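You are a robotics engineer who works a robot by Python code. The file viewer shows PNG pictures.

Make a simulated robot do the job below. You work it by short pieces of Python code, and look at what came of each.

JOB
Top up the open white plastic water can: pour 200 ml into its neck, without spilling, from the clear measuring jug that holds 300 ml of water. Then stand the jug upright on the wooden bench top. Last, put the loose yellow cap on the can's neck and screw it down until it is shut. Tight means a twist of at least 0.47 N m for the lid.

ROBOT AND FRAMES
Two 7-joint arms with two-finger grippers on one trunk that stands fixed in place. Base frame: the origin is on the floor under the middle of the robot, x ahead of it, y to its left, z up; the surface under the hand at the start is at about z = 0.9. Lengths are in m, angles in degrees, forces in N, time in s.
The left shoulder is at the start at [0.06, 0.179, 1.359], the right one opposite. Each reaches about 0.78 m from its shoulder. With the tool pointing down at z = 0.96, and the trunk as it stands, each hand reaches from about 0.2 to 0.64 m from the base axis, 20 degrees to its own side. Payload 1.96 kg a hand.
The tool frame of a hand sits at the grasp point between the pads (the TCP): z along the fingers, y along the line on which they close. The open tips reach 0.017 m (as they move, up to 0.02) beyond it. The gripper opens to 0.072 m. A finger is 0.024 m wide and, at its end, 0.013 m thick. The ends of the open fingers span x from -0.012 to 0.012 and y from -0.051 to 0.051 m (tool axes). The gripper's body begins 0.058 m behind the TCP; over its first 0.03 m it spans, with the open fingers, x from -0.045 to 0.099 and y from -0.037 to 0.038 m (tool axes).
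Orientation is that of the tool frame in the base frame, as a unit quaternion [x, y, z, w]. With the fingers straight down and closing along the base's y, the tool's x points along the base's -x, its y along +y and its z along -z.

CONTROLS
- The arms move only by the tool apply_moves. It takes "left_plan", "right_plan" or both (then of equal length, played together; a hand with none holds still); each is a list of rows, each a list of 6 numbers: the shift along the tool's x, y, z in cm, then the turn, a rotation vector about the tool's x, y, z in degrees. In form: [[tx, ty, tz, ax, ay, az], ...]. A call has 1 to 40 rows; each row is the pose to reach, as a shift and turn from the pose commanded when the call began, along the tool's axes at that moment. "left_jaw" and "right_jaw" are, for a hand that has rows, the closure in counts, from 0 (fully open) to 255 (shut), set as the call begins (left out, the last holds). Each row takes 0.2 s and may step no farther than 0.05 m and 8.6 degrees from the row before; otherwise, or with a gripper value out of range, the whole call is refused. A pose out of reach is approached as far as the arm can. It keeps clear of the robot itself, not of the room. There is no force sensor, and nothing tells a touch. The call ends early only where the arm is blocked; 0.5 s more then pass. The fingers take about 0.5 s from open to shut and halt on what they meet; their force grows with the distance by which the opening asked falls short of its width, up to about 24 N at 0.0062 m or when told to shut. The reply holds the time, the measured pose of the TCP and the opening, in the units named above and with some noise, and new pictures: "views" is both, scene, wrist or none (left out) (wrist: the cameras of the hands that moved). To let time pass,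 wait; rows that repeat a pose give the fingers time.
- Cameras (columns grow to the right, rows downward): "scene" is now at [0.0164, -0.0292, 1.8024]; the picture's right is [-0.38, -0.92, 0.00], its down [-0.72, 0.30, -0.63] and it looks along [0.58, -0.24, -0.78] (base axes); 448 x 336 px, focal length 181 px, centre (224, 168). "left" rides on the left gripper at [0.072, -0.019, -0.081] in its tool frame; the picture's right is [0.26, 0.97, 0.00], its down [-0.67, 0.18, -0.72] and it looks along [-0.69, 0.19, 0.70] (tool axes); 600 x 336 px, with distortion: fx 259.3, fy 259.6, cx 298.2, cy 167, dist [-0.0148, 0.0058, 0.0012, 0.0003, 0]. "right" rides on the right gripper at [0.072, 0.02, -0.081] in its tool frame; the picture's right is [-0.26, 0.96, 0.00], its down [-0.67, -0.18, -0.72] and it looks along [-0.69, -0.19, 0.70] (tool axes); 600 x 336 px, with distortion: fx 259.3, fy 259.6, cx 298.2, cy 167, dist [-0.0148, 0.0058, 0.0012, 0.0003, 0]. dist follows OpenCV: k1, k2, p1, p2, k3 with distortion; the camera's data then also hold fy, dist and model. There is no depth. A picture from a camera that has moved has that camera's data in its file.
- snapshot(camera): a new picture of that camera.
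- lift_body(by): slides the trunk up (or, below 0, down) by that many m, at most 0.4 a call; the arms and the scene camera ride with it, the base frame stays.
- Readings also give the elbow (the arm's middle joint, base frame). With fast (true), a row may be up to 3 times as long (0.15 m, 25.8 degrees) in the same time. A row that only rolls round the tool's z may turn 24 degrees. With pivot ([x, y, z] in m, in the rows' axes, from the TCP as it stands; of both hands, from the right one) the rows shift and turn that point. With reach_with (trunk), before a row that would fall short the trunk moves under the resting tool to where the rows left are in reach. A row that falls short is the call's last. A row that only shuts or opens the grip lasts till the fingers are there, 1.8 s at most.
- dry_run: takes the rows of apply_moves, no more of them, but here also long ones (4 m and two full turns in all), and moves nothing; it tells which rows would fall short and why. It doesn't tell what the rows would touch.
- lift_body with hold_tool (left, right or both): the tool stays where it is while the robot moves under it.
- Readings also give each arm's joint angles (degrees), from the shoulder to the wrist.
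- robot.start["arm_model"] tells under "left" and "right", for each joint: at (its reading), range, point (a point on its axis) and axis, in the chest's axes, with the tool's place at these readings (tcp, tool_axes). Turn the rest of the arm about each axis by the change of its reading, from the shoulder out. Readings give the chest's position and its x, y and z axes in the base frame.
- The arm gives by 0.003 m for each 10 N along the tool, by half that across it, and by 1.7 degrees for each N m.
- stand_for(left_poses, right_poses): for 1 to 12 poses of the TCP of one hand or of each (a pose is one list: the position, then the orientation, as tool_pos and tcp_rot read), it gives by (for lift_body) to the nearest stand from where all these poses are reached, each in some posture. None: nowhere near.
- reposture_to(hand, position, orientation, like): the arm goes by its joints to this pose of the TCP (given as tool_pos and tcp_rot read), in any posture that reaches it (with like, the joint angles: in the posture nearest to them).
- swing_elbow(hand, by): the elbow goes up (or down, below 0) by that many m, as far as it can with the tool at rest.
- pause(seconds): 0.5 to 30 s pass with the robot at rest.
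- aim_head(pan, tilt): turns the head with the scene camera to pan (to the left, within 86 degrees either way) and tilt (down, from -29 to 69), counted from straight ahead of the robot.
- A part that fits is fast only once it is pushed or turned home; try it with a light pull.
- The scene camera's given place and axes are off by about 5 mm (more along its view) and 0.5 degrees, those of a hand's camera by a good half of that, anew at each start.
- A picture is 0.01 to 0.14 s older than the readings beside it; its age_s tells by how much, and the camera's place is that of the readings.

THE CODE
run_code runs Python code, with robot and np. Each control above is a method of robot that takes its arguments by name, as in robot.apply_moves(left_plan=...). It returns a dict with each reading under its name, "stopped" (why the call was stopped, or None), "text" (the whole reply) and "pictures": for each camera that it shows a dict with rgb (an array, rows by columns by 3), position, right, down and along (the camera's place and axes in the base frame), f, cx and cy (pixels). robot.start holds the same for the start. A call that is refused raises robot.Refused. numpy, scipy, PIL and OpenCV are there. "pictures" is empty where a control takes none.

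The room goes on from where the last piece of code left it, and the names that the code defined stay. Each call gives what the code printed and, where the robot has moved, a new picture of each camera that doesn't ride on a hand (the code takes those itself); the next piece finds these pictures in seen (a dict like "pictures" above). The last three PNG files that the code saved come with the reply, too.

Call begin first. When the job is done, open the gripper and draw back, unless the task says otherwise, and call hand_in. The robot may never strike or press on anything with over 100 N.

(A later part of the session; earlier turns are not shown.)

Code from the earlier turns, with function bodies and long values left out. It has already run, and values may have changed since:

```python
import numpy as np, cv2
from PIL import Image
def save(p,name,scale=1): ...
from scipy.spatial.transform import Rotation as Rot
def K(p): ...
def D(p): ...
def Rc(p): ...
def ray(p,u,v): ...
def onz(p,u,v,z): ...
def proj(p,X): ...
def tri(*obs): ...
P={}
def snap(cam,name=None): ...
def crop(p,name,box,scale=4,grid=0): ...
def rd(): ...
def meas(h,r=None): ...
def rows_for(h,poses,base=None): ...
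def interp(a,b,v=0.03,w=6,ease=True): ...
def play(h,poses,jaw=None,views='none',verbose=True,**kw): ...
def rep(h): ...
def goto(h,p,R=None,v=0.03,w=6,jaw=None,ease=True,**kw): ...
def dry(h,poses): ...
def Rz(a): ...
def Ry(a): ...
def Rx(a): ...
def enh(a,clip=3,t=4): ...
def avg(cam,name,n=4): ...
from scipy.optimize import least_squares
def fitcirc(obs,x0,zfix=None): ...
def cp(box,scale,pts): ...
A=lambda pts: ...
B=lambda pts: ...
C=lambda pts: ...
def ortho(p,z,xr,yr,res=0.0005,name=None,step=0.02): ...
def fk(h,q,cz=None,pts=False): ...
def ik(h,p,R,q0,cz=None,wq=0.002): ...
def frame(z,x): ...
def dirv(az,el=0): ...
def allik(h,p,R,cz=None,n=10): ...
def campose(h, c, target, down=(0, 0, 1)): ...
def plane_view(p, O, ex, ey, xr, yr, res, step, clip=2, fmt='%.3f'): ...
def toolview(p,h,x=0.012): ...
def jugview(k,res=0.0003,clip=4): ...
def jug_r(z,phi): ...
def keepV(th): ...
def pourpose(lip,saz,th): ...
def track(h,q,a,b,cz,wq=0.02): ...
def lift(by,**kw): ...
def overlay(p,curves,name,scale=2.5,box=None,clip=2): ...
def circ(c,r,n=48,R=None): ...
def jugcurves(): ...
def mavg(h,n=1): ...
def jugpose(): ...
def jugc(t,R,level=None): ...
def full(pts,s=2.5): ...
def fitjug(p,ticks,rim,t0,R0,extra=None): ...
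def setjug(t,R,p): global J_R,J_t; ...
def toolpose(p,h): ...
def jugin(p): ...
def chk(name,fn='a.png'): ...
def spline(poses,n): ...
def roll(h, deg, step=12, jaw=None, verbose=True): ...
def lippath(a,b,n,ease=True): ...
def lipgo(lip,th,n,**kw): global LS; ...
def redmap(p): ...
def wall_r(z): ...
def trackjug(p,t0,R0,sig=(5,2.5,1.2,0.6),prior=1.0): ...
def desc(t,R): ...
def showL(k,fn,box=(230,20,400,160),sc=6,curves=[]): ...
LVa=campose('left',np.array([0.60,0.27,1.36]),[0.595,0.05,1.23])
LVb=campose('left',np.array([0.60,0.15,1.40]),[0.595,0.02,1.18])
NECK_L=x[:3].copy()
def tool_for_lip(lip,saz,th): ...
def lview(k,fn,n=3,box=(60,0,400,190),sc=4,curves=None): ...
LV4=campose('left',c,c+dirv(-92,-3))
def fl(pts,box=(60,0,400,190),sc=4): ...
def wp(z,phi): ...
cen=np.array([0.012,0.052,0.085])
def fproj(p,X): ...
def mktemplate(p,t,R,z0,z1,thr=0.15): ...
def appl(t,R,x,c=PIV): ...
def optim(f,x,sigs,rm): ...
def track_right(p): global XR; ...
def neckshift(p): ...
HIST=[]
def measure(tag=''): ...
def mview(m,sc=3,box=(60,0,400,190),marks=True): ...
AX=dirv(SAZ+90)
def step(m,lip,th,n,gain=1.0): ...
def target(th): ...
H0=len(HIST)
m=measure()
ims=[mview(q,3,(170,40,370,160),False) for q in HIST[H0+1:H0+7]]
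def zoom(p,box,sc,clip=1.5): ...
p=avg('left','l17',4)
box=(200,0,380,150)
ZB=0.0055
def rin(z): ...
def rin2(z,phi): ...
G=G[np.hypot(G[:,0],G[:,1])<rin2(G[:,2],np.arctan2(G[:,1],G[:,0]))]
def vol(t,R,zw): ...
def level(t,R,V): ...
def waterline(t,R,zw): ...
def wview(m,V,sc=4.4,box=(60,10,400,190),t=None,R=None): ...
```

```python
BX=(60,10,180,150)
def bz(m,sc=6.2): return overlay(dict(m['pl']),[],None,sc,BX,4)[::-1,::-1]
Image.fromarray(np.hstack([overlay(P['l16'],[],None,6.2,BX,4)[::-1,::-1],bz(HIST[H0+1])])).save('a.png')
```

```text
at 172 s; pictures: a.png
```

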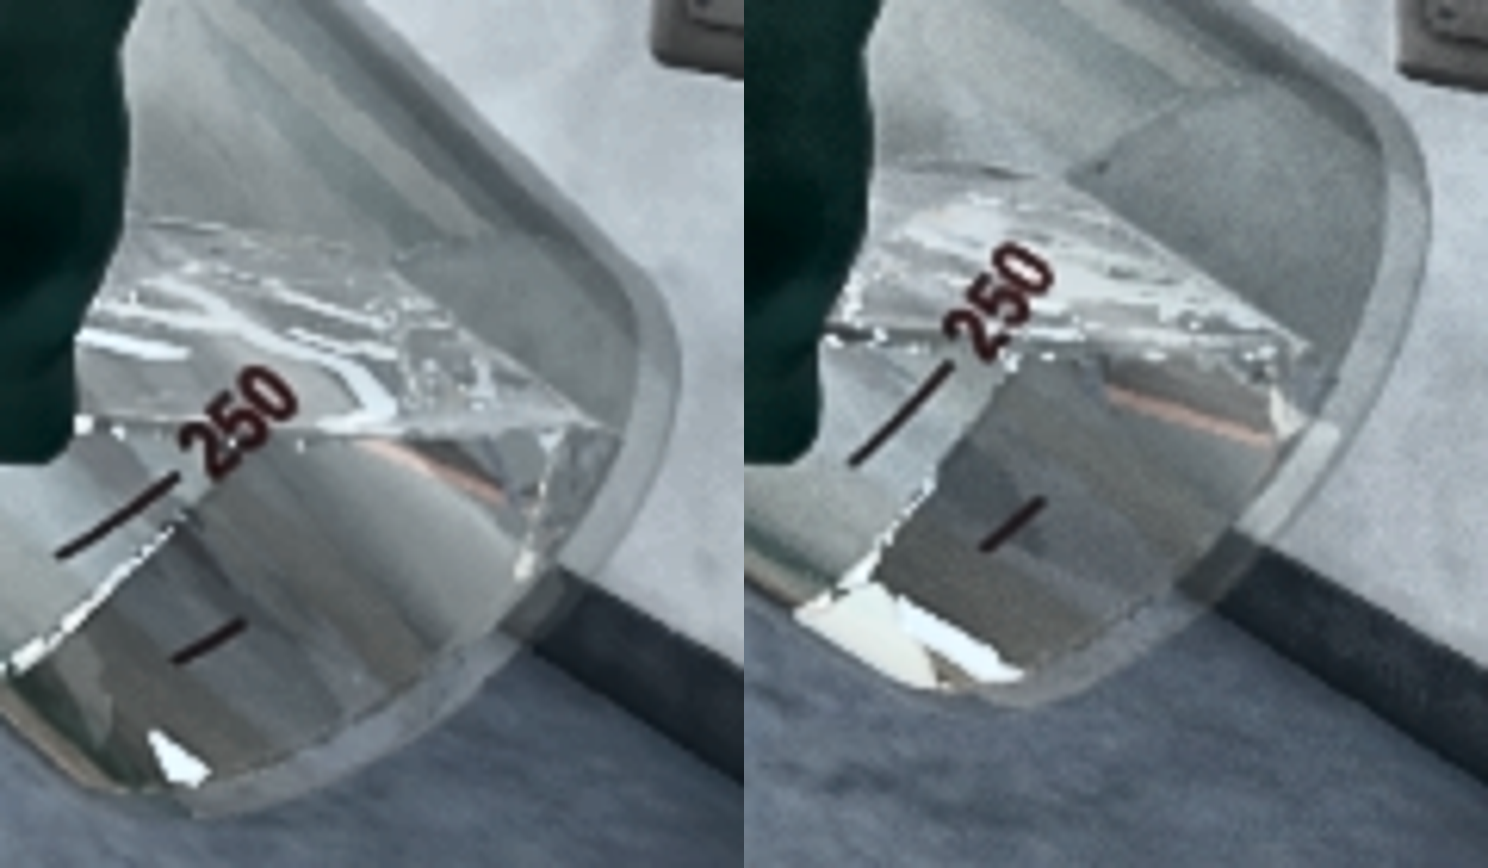

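```python
fb=lambda pts,dx=0: fl([(x-dx,y) for x,y in pts],BX,6.2)
fw=lambda pts: fl(pts,(60,10,400,190),4.4)
DATA=[dict(m=HIST[0],bot=fb([(400,265),(610,285),(638,340),(622,440),(560,560),(420,675),(280,760),(150,793)]),
  wl=fb([(400,272),(490,345),(615,430),(85,428),(300,432),(460,432),(590,428),(200,222),(330,240)])+fw([(622,362),(715,415),(800,437),(690,327),(790,321)]),
  rim=fw([(530,65),(565,22),(545,148),(578,108),(680,5)]),tick=(wp(0.1213,65),fw([(600,203)])[0])),
 dict(m=HIST[H0+1],bot=fb([(1068,180),(1150,125),(1250,88),(1350,110),(1386,160),(1375,280),(1330,390),(1240,530),(1110,625),(1020,675),(930,688)],744),
  wl=fb([(1068,183),(1190,262),(1305,340),(835,335),(1000,342),(1200,350),(900,165),(1020,175)],744)+fw([(565,322),(660,360),(650,283),(780,278)]),
  rim=fw([(533,22),(510,60),(602,67),(643,3)]),tick=(wp(0.1213,65),fw([(585,210)])[0]))]
def cdist(p,C,pts):
    uv=fproj(p,C); a=uv; b=np.roll(uv,-1,0); out=[]
    for q in np.array(pts):
        d=b-a; s=np.clip(((q-a)*d).sum(1)/((d*d).sum(1)+1e-9),0,1); e=q-(a+d*s[:,None]); k=np.argmin((e*e).sum(1))
        out.append(np.sign(d[k,0]*e[k,1]-d[k,1]*e[k,0])*np.hypot(*e[k]))
    return out
def wl2(t,R,zw):
    n=R.as_matrix()[2]; ph=np.radians(np.arange(-179,180,2.)); c=n[0]*np.cos(ph)+n[1]*np.sin(ph)
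    z=(zw-t[2]-c*(0.0495-0.05*ZB))/(n[2]+0.05*c); r_=rin(z); pts=np.c_[r_*np.cos(ph),r_*np.sin(ph),z]
    low=z<ZB; pts[low,2]=ZB; pts[low,0]=(zw-t[2]-n[1]*pts[low,1]-n[2]*ZB)/n[0]
    ok=~low|(np.hypot(pts[:,0],pts[:,1])<=rin(ZB)); return t+R.apply(pts[ok])
def vol2(t,R,zw):
    n=R.as_matrix()[2]; z=np.linspace(ZB,0.1435,300); r_=rin(z); s=np.hypot(n[0],n[1]); u=np.clip((zw-t[2]-n[2]*z)/s/r_,-1,1)
    return np.trapezoid(r_**2*(np.pi-np.arccos(u)+u*np.sqrt(1-u*u)),z)*1e6
def cav(m,x): return appl(m['t'],m['R'],x[:6],cen)
def res(x,V=True):
    out=list(x[:3]/3)+list(x[3:6]/4)
    for i,d in enumerate(DATA):
        t,R=cav(d['m'],x); zw=x[6+i]*.001+1.17; L=d['m']['L']
        out+=cdist(L,circ(t+R.apply([0,0,ZB]),rin(ZB),90,R),d['bot'])+cdist(L,wl2(t,R,zw),d['wl'])+list(np.array(cdist(L,circ(t+R.apply([0,0,0.1435]),0.0575,90,R),d['rim']))*.5)
        out+=list((fproj(L,(t+R.apply(d['tick'][0]))[None])[0]-d['tick'][1])*.7)
        if V: out.append((vol2(t,R,zw)-300)/3)
    return out
for V in(False,True):
    s=least_squares(res,np.r_[np.zeros(6),-10,0],args=(V,),diff_step=1e-3,x_scale=1); XC=s.x
    print(np.round(XC,2),'rms',np.sqrt(np.mean(s.fun**2)).round(2),[round(vol2(*cav(d['m'],XC),XC[6+i]*.001+1.17),1) for i,d in enumerate(DATA)]); desc(*cav(HIST[0],XC))
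def lev2(t,R,V):
    from scipy.optimize import brentq
    return brentq(lambda z:vol2(t,R,z)-V,0.85,1.6)
def wview(m,Vs,sc=4.4,box=(40,10,380,190),clip=3):
    t,R=cav(m,XC); p=dict(m['L']); p['rgb']=m['pl']['rgb']
    cs=[wl2(t,R,lev2(t,R,V))[::2] for V in Vs]+[circ(t+R.apply([0,0,ZB]),rin(ZB),40,R)]
    return overlay(p,cs,None,sc,box,clip)[::-1,::-1]
Image.fromarray(wview(HIST[H0+1],[300])).save('a.png'); Image.fromarray(wview(HIST[-1],[280])).save('b.png')
```

```text
[-0.69 -1.37 -0.93  1.39 -4.75 -0.23 -3.17  6.05] rms 0.89 [np.float64(302.0), np.float64(296.5)]
tilt 44.84 toward az -19.4; spout side roll 0.9; lip [0.5969 0.0458 1.1879] lip-neck mm [-5.1 -0.2 26.9]
[-0.68 -1.35 -0.85  1.36 -4.74 -0.23 -3.25  6.16] rms 0.88 [np.float64(301.5), np.float64(298.2)]
tilt 44.86 toward az -19.4; spout side roll 0.9; lip [0.5969 0.0459 1.1879] lip-neck mm [-5.1 -0.1 26.9]
at 172 s; pictures: a.png, b.png
```

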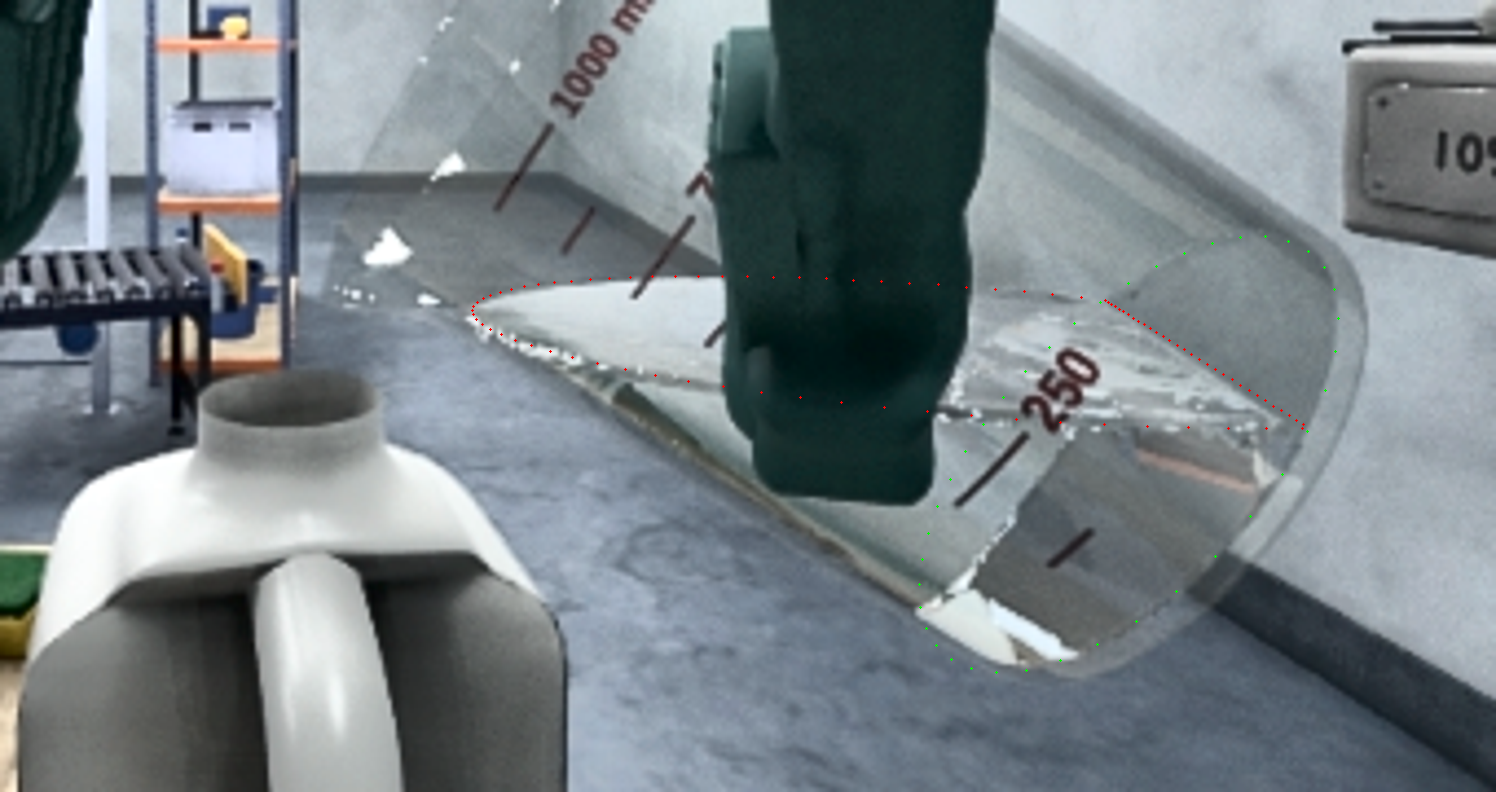

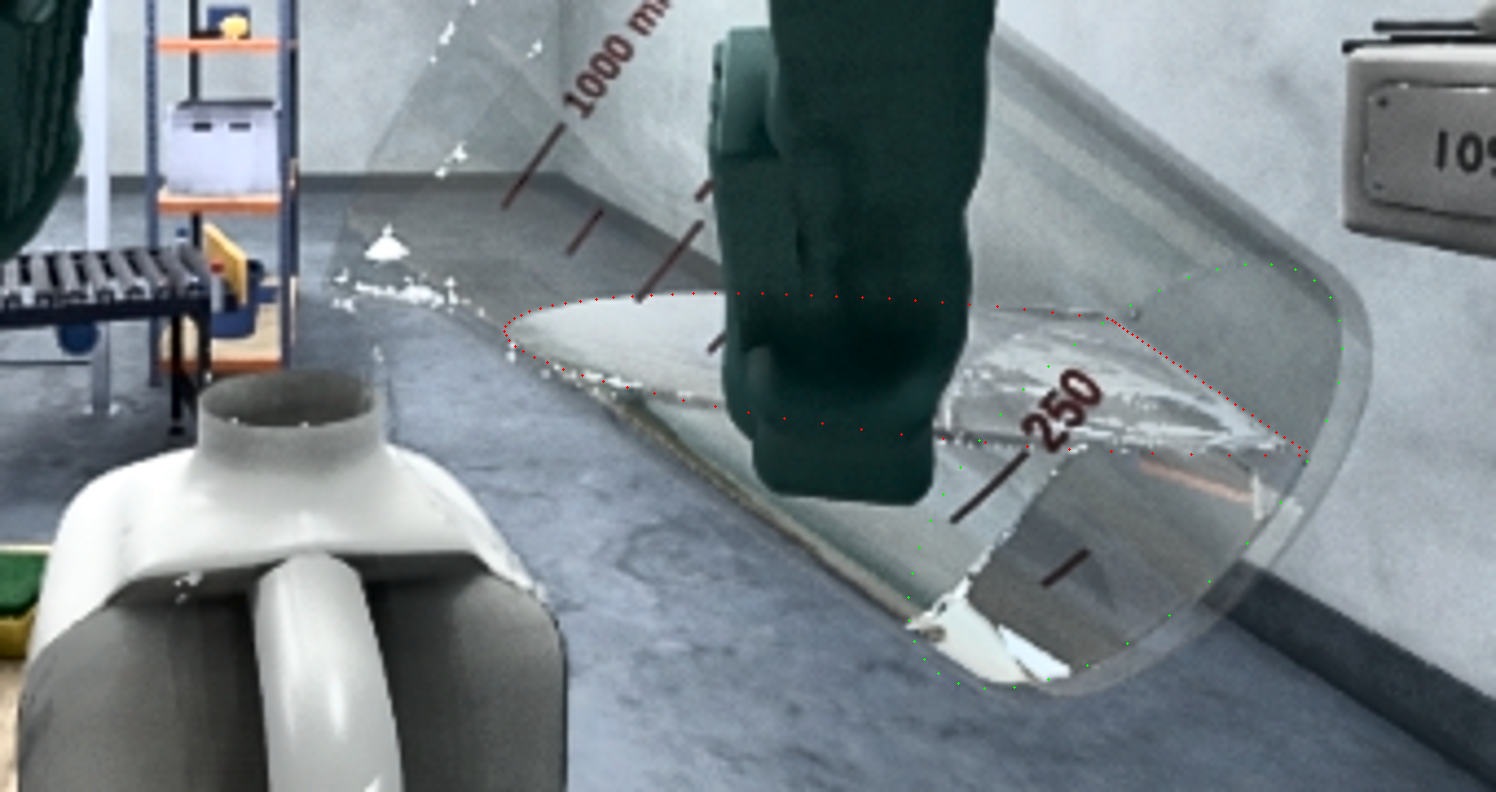

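```python
def target(th): return NECK_L-0.0015*dirv(-18)+[0,0,np.interp(th,[46,55,60,64,70],[0.031,0.0215,0.019,0.017,0.016])]
m=measure(); step(m,target(55),55,6); m=measure(); step(m,target(55),55,4); m=measure()
for th in range(58,72,2):
    Q=Rot.from_rotvec(AX*np.radians(th-m['th'])); t,R=cav(m,XC); lip=t+R.apply([0.0735,0,0.1435]); print(th,round(vol2(lip+Q.apply(t-lip),Q*R,lip[2]+0.001)),end='; ')
print()
goto('left',*LVa,v=0.025)
p=avg('left','l18',4); showL('l18','a.png',(220,30,370,150),7,[circ(NECK_L,0.0205,24),m['lip']])
goto('left',*LVb,v=0.025)
p=avg('left','l19',6); showL('l19','b.png',(220,80,370,200),7,[circ(NECK_L,0.0205,24),m['lip']])
goto('left',*LVa,v=0.025)
goto('left',*LV4,v=0.02)
m=measure()
```

```text
t 171.6 th 53.37 lip [-7.2  2.5 23.4] inhand [-0.1 -0.1 -0.1  0.1  0.   0. ] leftfix [ 1.2  0.1 -0.1] neck px [ 0.1 -0.4] sc 0.21 0.21 w 0.0094
 t 173.8 th 54.76 lip [-0.7 -1.7 22.2] inhand [-0.1 -0.1 -0.1  0.1  0.   0. ] leftfix [-0.3  0.6 -0. ] neck px [ 0.1 -0.4] sc 0.20 0.20 w 0.0094
 t 175.4 th 54.99 lip [-1.5  1.5 21.3] inhand [-0.1 -0.1 -0.1  0.1  0.   0. ] leftfix [ 0.  -0.1 -0.1] neck px [-0.1 -0.4] sc 0.21 0.21 w 0.0094
58 284; 60 243; 62 204; 64 168; 66 136; 68 106; 70 79; 
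left t 177.8 pos [0.5977 0.1757 1.2999] err mm [ 0.6 -2.7  0.8] rot err [-0.1   0.01  0.01] w 0.072 q [32.8, 66.3, 77.6, 52.0, 129.4, -91.1, 91.9] elb [0.2898, 0.2843, 1.4398] chest z 1.3392
left t 180.9 pos [0.5971 0.0984 1.3016] err mm [-0.1 -0.7 -0.9] rot err [ 0.03 -0.02  0.12] w 0.072 q [8.6, 62.5, 63.4, 44.9, 114.1, -99.8, 101.8] elb [0.3096, 0.1845, 1.4495] chest z 1.3366
left t 183.6 pos [0.5956 0.1757 1.2997] err mm [-1.5 -2.7  0.6] rot err [-0.1   0.01  0.01] w 0.072 q [33.2, 65.9, 77.1, 52.7, 129.9, -90.7, 92.0] elb [0.2877, 0.2868, 1.4439] chest z 1.3386
left t 185.5 pos [0.5943 0.1898 1.2231] err mm [-1.1 -0.9 -0.3] rot err [0.01 0.04 0.29] w 0.072 q [43.1, 83.1, 83.7, 54.0, 140.3, -83.4, 80.4] elb [0.2807, 0.3381, 1.3678] chest z 1.3386
 t 185.5 th 54.94 lip [-1.2  1.3 21.1] inhand [-0.1 -0.1 -0.2  0.2  0.   0. ] leftfix [ 0.3 -0.4 -0.1] neck px [ 0.1 -1.6] sc 0.21 0.20 w 0.0094
at 186 s; pictures: scene, a.png, b.png
```

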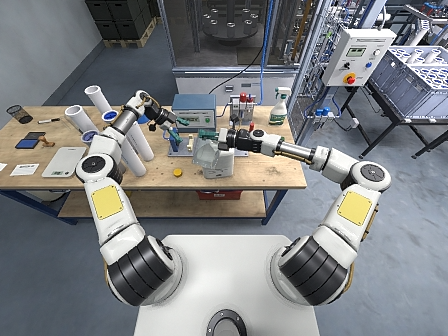

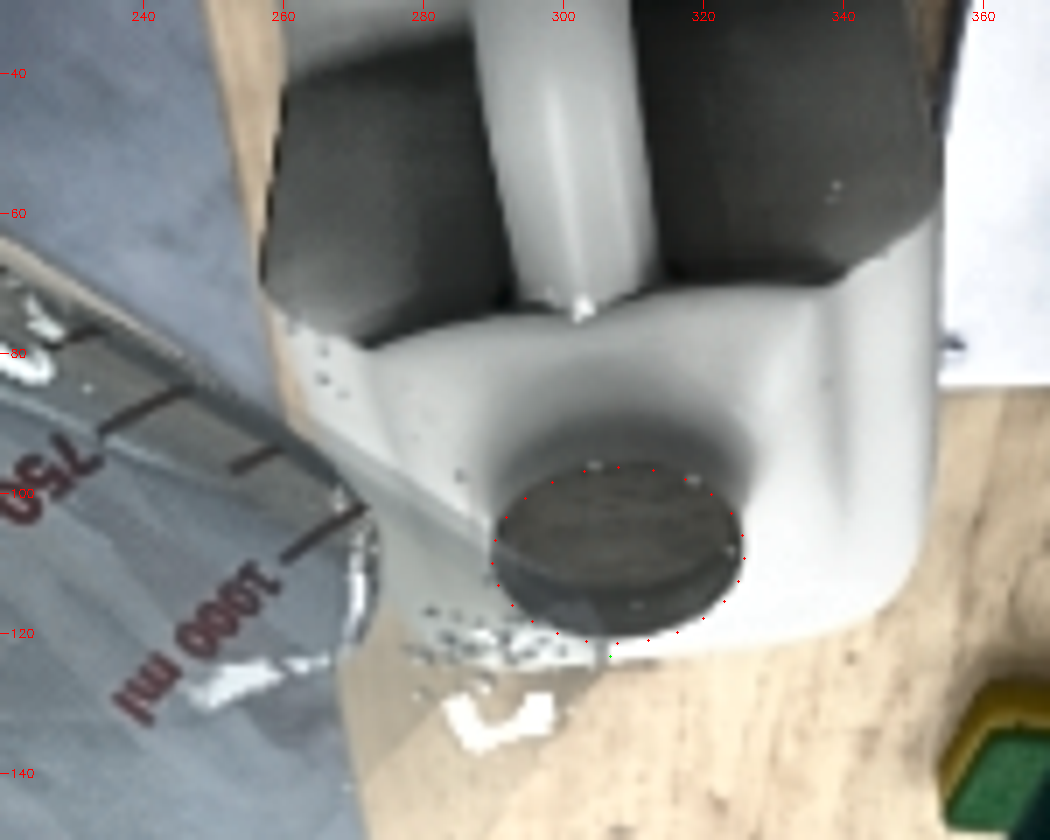

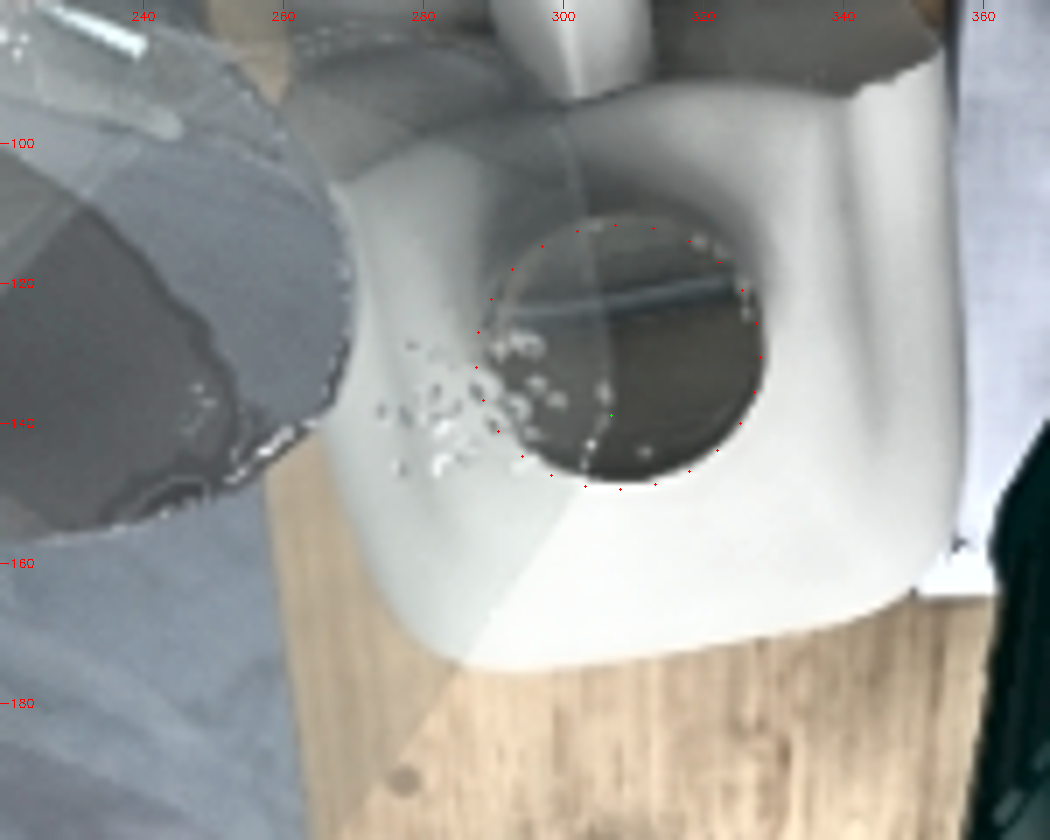

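```python
H1=len(HIST)
for th,n in((58,5),(60.5,5),(61.5,4),(62.5,4),(63.4,4),(64.2,4)):
    step(m,target(th),th,n,0.7); m=measure()
    if np.hypot(*(m['lip']-target(th))[:2])>0.006 or abs(m['ns'][0])>2: print('off target'); step(m,target(th),m['th'],3,1.0); m=measure(); break
def strip(hs,fn,box=(255,55,350,140),sc=5.2):
    ims=[zoom(q['pl'],box,sc) for q in hs]
    while len(ims)%3: ims.append(ims[-1]*0)
    Image.fromarray(np.vstack([np.hstack(ims[i:i+3]) for i in range(0,len(ims),3)])).save(fn)
strip(HIST[H1:],'a.png')
```

```text
t 186.9 th 57.80 lip [-0.5  1.4 20. ] inhand [ 0.  -0.1 -0.3  0.2  0.1  0. ] leftfix [ 1.9  0.1 -0.1] neck px [-0.1 -1.4] sc 0.20 0.19 w 0.0094
 t 188.7 th 60.60 lip [-0.6  0.8 18.5] inhand [ 0.1 -0.2 -0.3  0.2  0.1  0. ] leftfix [ 1.2  1.  -0.2] neck px [-0.1 -1.4] sc 0.19 0.18 w 0.0094
 t 191.5 th 61.50 lip [-1.1  0.6 18.2] inhand [ 0.1 -0.2 -0.3  0.2  0.1  0. ] leftfix [ 0.6 -0.4 -0.3] neck px [ 0.1 -1.4] sc 0.18 0.17 w 0.0094
 t 194.4 th 62.52 lip [-2.4 -0.6 18.6] inhand [ 0.3 -0.2 -0.4  0.1  0.1  0. ] leftfix [ 1.9 -1.3 -0.3] neck px [-0.1 -1.4] sc 0.17 0.18 w 0.0094
 t 197.2 th 63.59 lip [-1.5  1.  17.5] inhand [ 0.3 -0.2 -0.4  0.1  0.1  0. ] leftfix [ 0.9  0.5 -0.2] neck px [-0.1 -1.4] sc 0.16 0.19 w 0.0094
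 t 199.7 th 63.96 lip [-1.8 -0.8 16.9] inhand [ 0.2 -0.3 -0.4  0.1  0.1  0.2] leftfix [-0.2 -1.  -0.2] neck px [ 0.1 -1.4] sc 0.16 0.18 w 0.0094
at 201 s; pictures: scene, a.png
```

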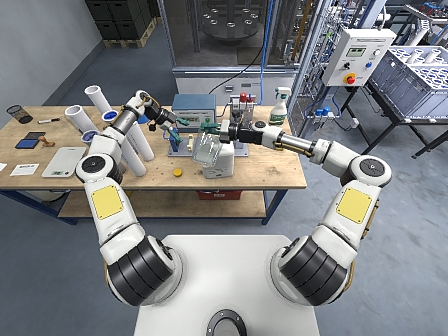

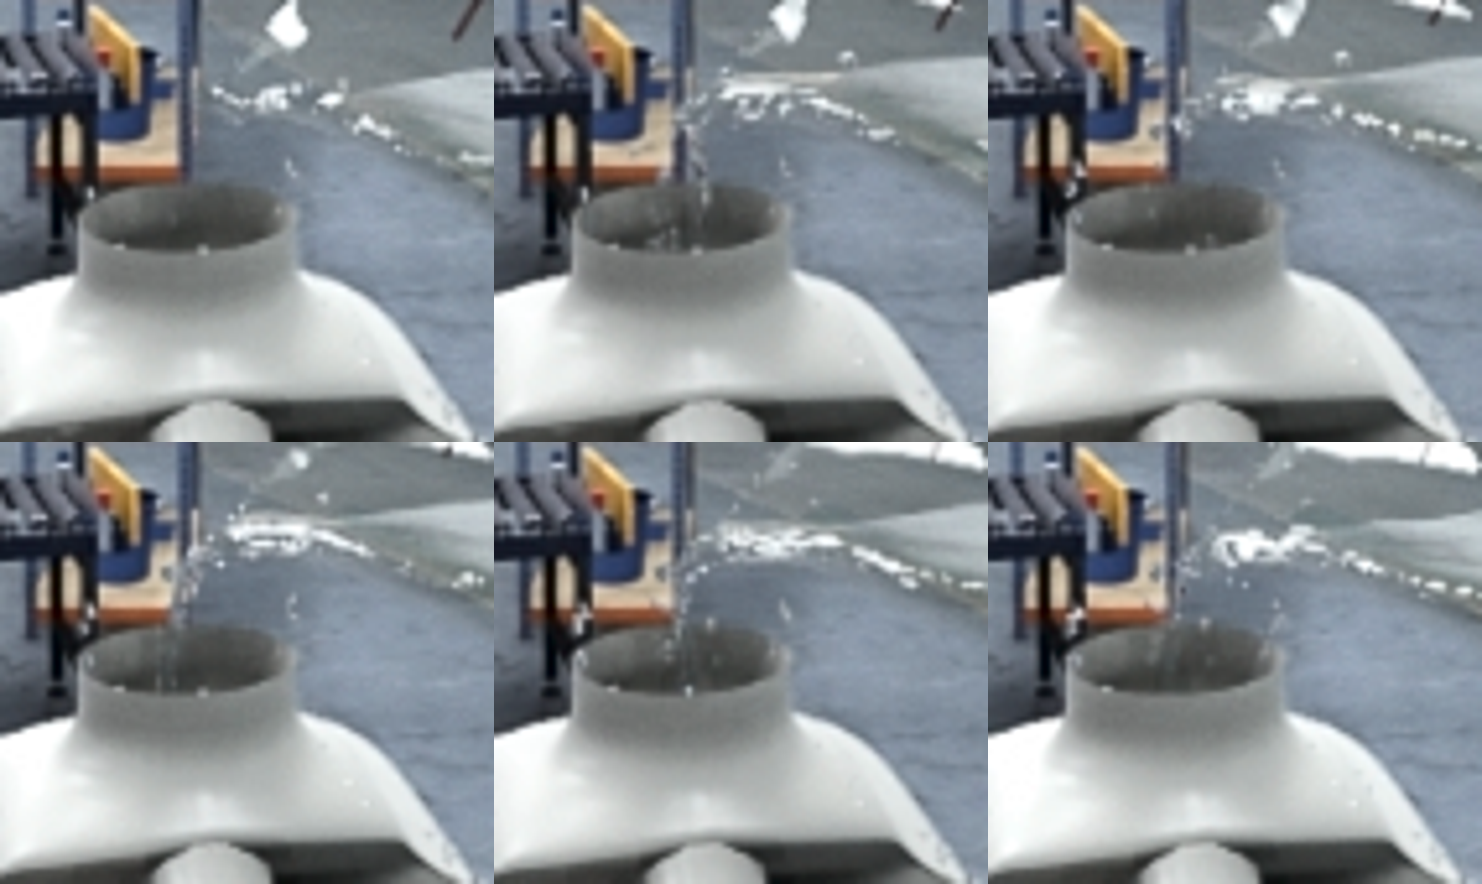

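```python
m=measure()
Image.fromarray(wview(m,[170,190])).save('a.png')
Image.fromarray(wview(m,[],8,(40,40,200,150),4)).save('b.png')
```

```text
t 199.7 th 63.94 lip [-1.9 -1.  16.9] inhand [ 0.3 -0.4 -0.4  0.1  0.1 -0. ] leftfix [-0.2 -1.  -0.2] neck px [ 0.1 -1.4] sc 0.16 0.18 w 0.0094
at 205 s; pictures: a.png, b.png
```

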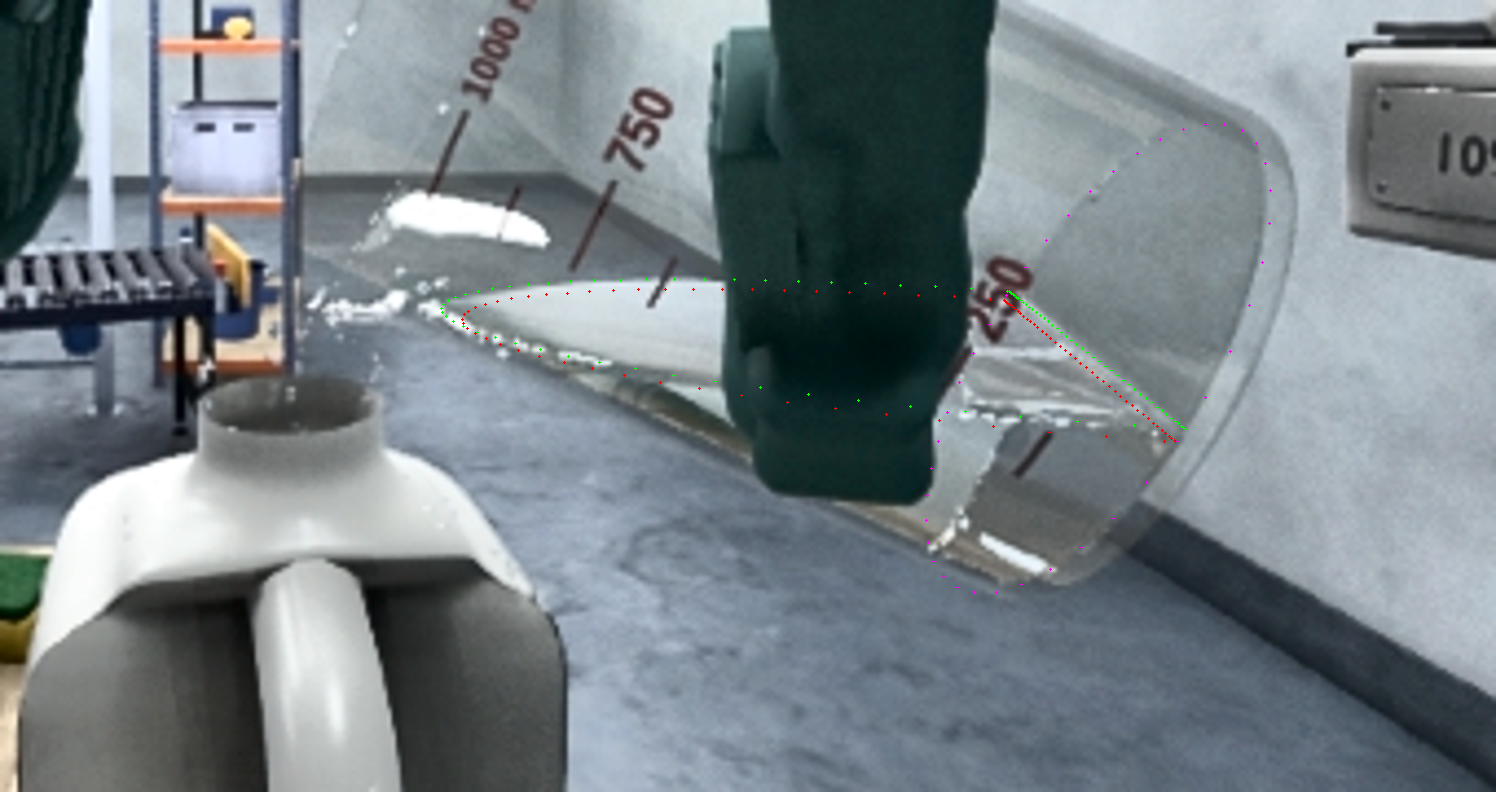

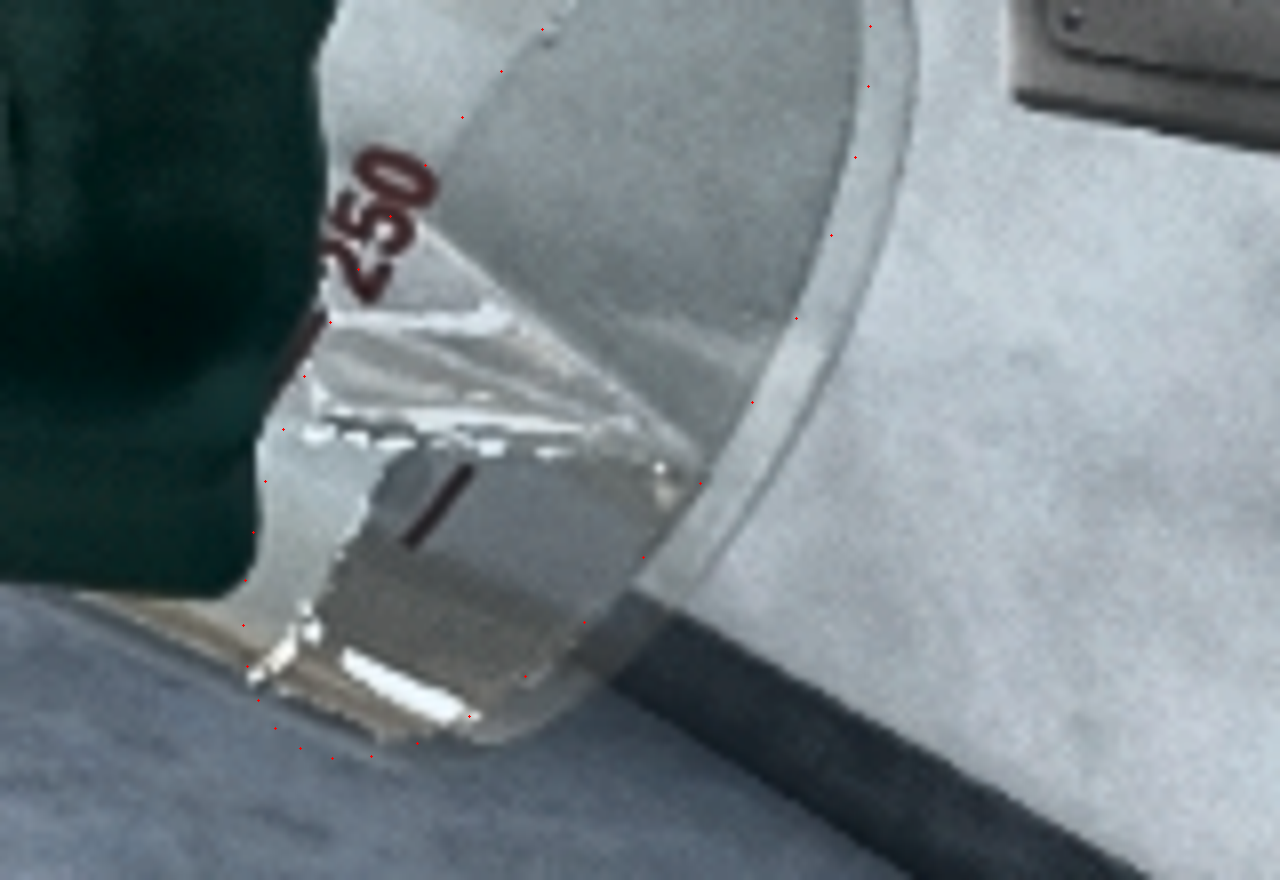

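```python
def target(th): return NECK_L-0.0020*dirv(-18)+[0,0,np.interp(th,[46,55,60,64,70],[0.031,0.0215,0.019,0.0175,0.0165])]
H2=len(HIST)
for th,n in((65.5,4),(66.5,4),(67.4,4),(68.1,4)):
    step(m,target(th),th,n,0.7); m=measure()
    if np.hypot(*(m['lip']-target(th))[:2])>0.006 or abs(m['ns'][0])>2: print('off target'); step(m,target(th),m['th'],3,1.0); m=measure(); break
m=measure()
strip(HIST[H2:],'a.png')
Image.fromarray(wview(m,[120,140])).save('b.png')
```

```text
t 209.7 th 65.02 lip [-0.1  0.3 17.9] inhand [ 0.3 -0.4 -0.4  0.1  0.1 -0. ] leftfix [ 0.9  0.2 -0.3] neck px [ 0.1 -1.6] sc 0.15 0.17 w 0.0094
 t 212.5 th 66.75 lip [-0.8  2.6 16.6] inhand [ 0.3 -0.4 -0.4  0.1  0.1 -0. ] leftfix [ 0.6 -1.8 -0.3] neck px [-0.1 -1.4] sc 0.14 0.17 w 0.0094
 t 215.1 th 67.20 lip [-1.2 -0.4 17.4] inhand [ 0.4 -0.4 -0.5  0.1  0.1  0. ] leftfix [ 0.4 -1.3 -0.2] neck px [ 0.1 -1.6] sc 0.14 0.15 w 0.0094
 t 217.7 th 68.10 lip [-3.4 -0.8 17. ] inhand [ 0.3 -0.5 -0.6  0.1  0.1  0. ] leftfix [-0.  -0.9 -0.2] neck px [ 0.1 -1.6] sc 0.14 0.18 w 0.0094
 t 217.7 th 68.15 lip [-3.5 -0.7 16.9] inhand [ 0.5 -0.5 -0.5  0.1  0.2 -0.2] leftfix [ 0.1 -0.9 -0.1] neck px [ 0.1 -1.6] sc 0.13 0.18 w 0.0094
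at 221 s; pictures: scene, a.png, b.png
```

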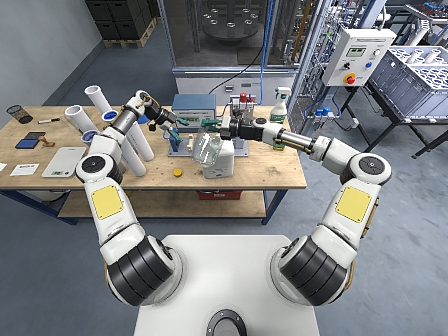

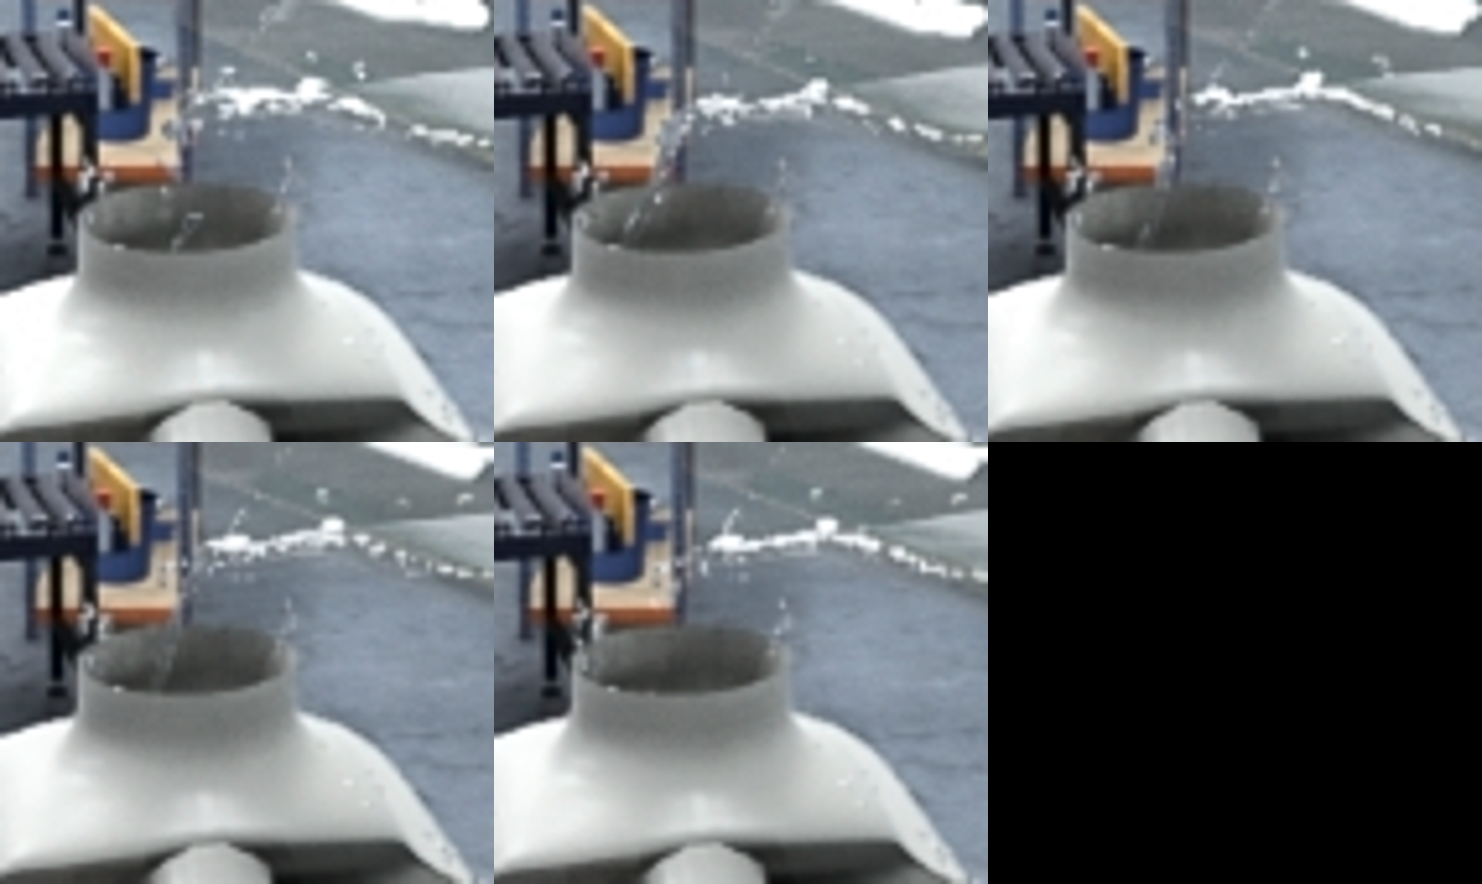

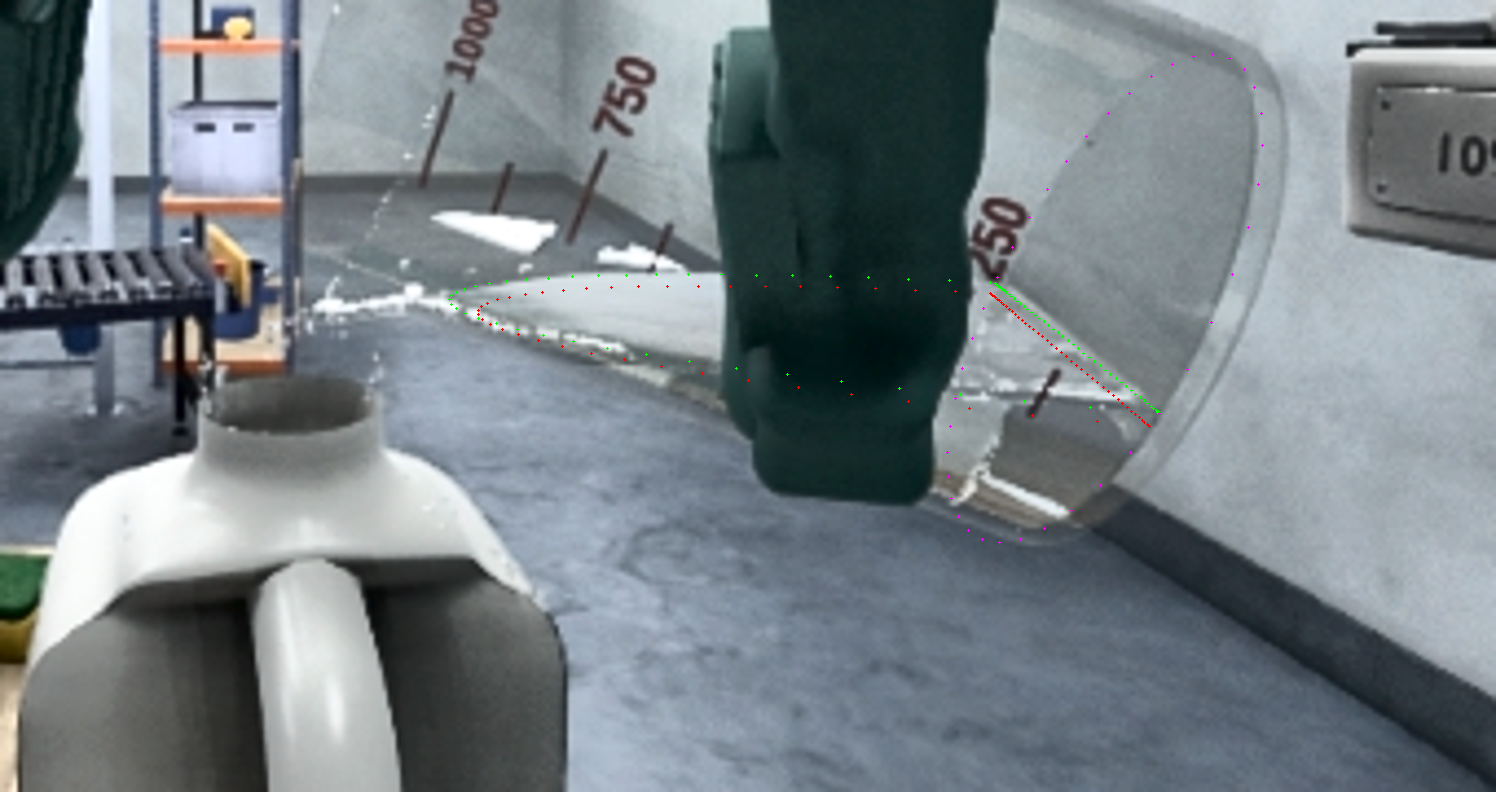

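```python
m=measure()
WB=(100,60,300,150)
def wzoom(m,Vs,fn): 
    Image.fromarray(np.vstack([wview(m,Vs,7.4,WB,4),overlay(m['pl'],[],None,7.4,WB,4)[::-1,::-1]])).save(fn)
wzoom(m,[120,140],'a.png')
def readV(m,pts):
    t,R=cav(m,XC); pts=fl(pts,WB,7.4); f=lambda V:cdist(m['L'],wl2(t,R,lev2(t,R,V[0])),pts)
    s=least_squares(f,[130.],diff_step=0.01); print('V',s.x.round(1),np.round(s.fun,1)); return s.x[0]
```

```text
t 217.7 th 68.06 lip [-3.6 -1.  17. ] inhand [ 0.6 -0.5 -0.6  0.1  0.2 -0.2] leftfix [ 0.1 -0.8 -0.3] neck px [ 0.1 -1.6] sc 0.14 0.18 w 0.0094
at 225 s; pictures: a.png
```

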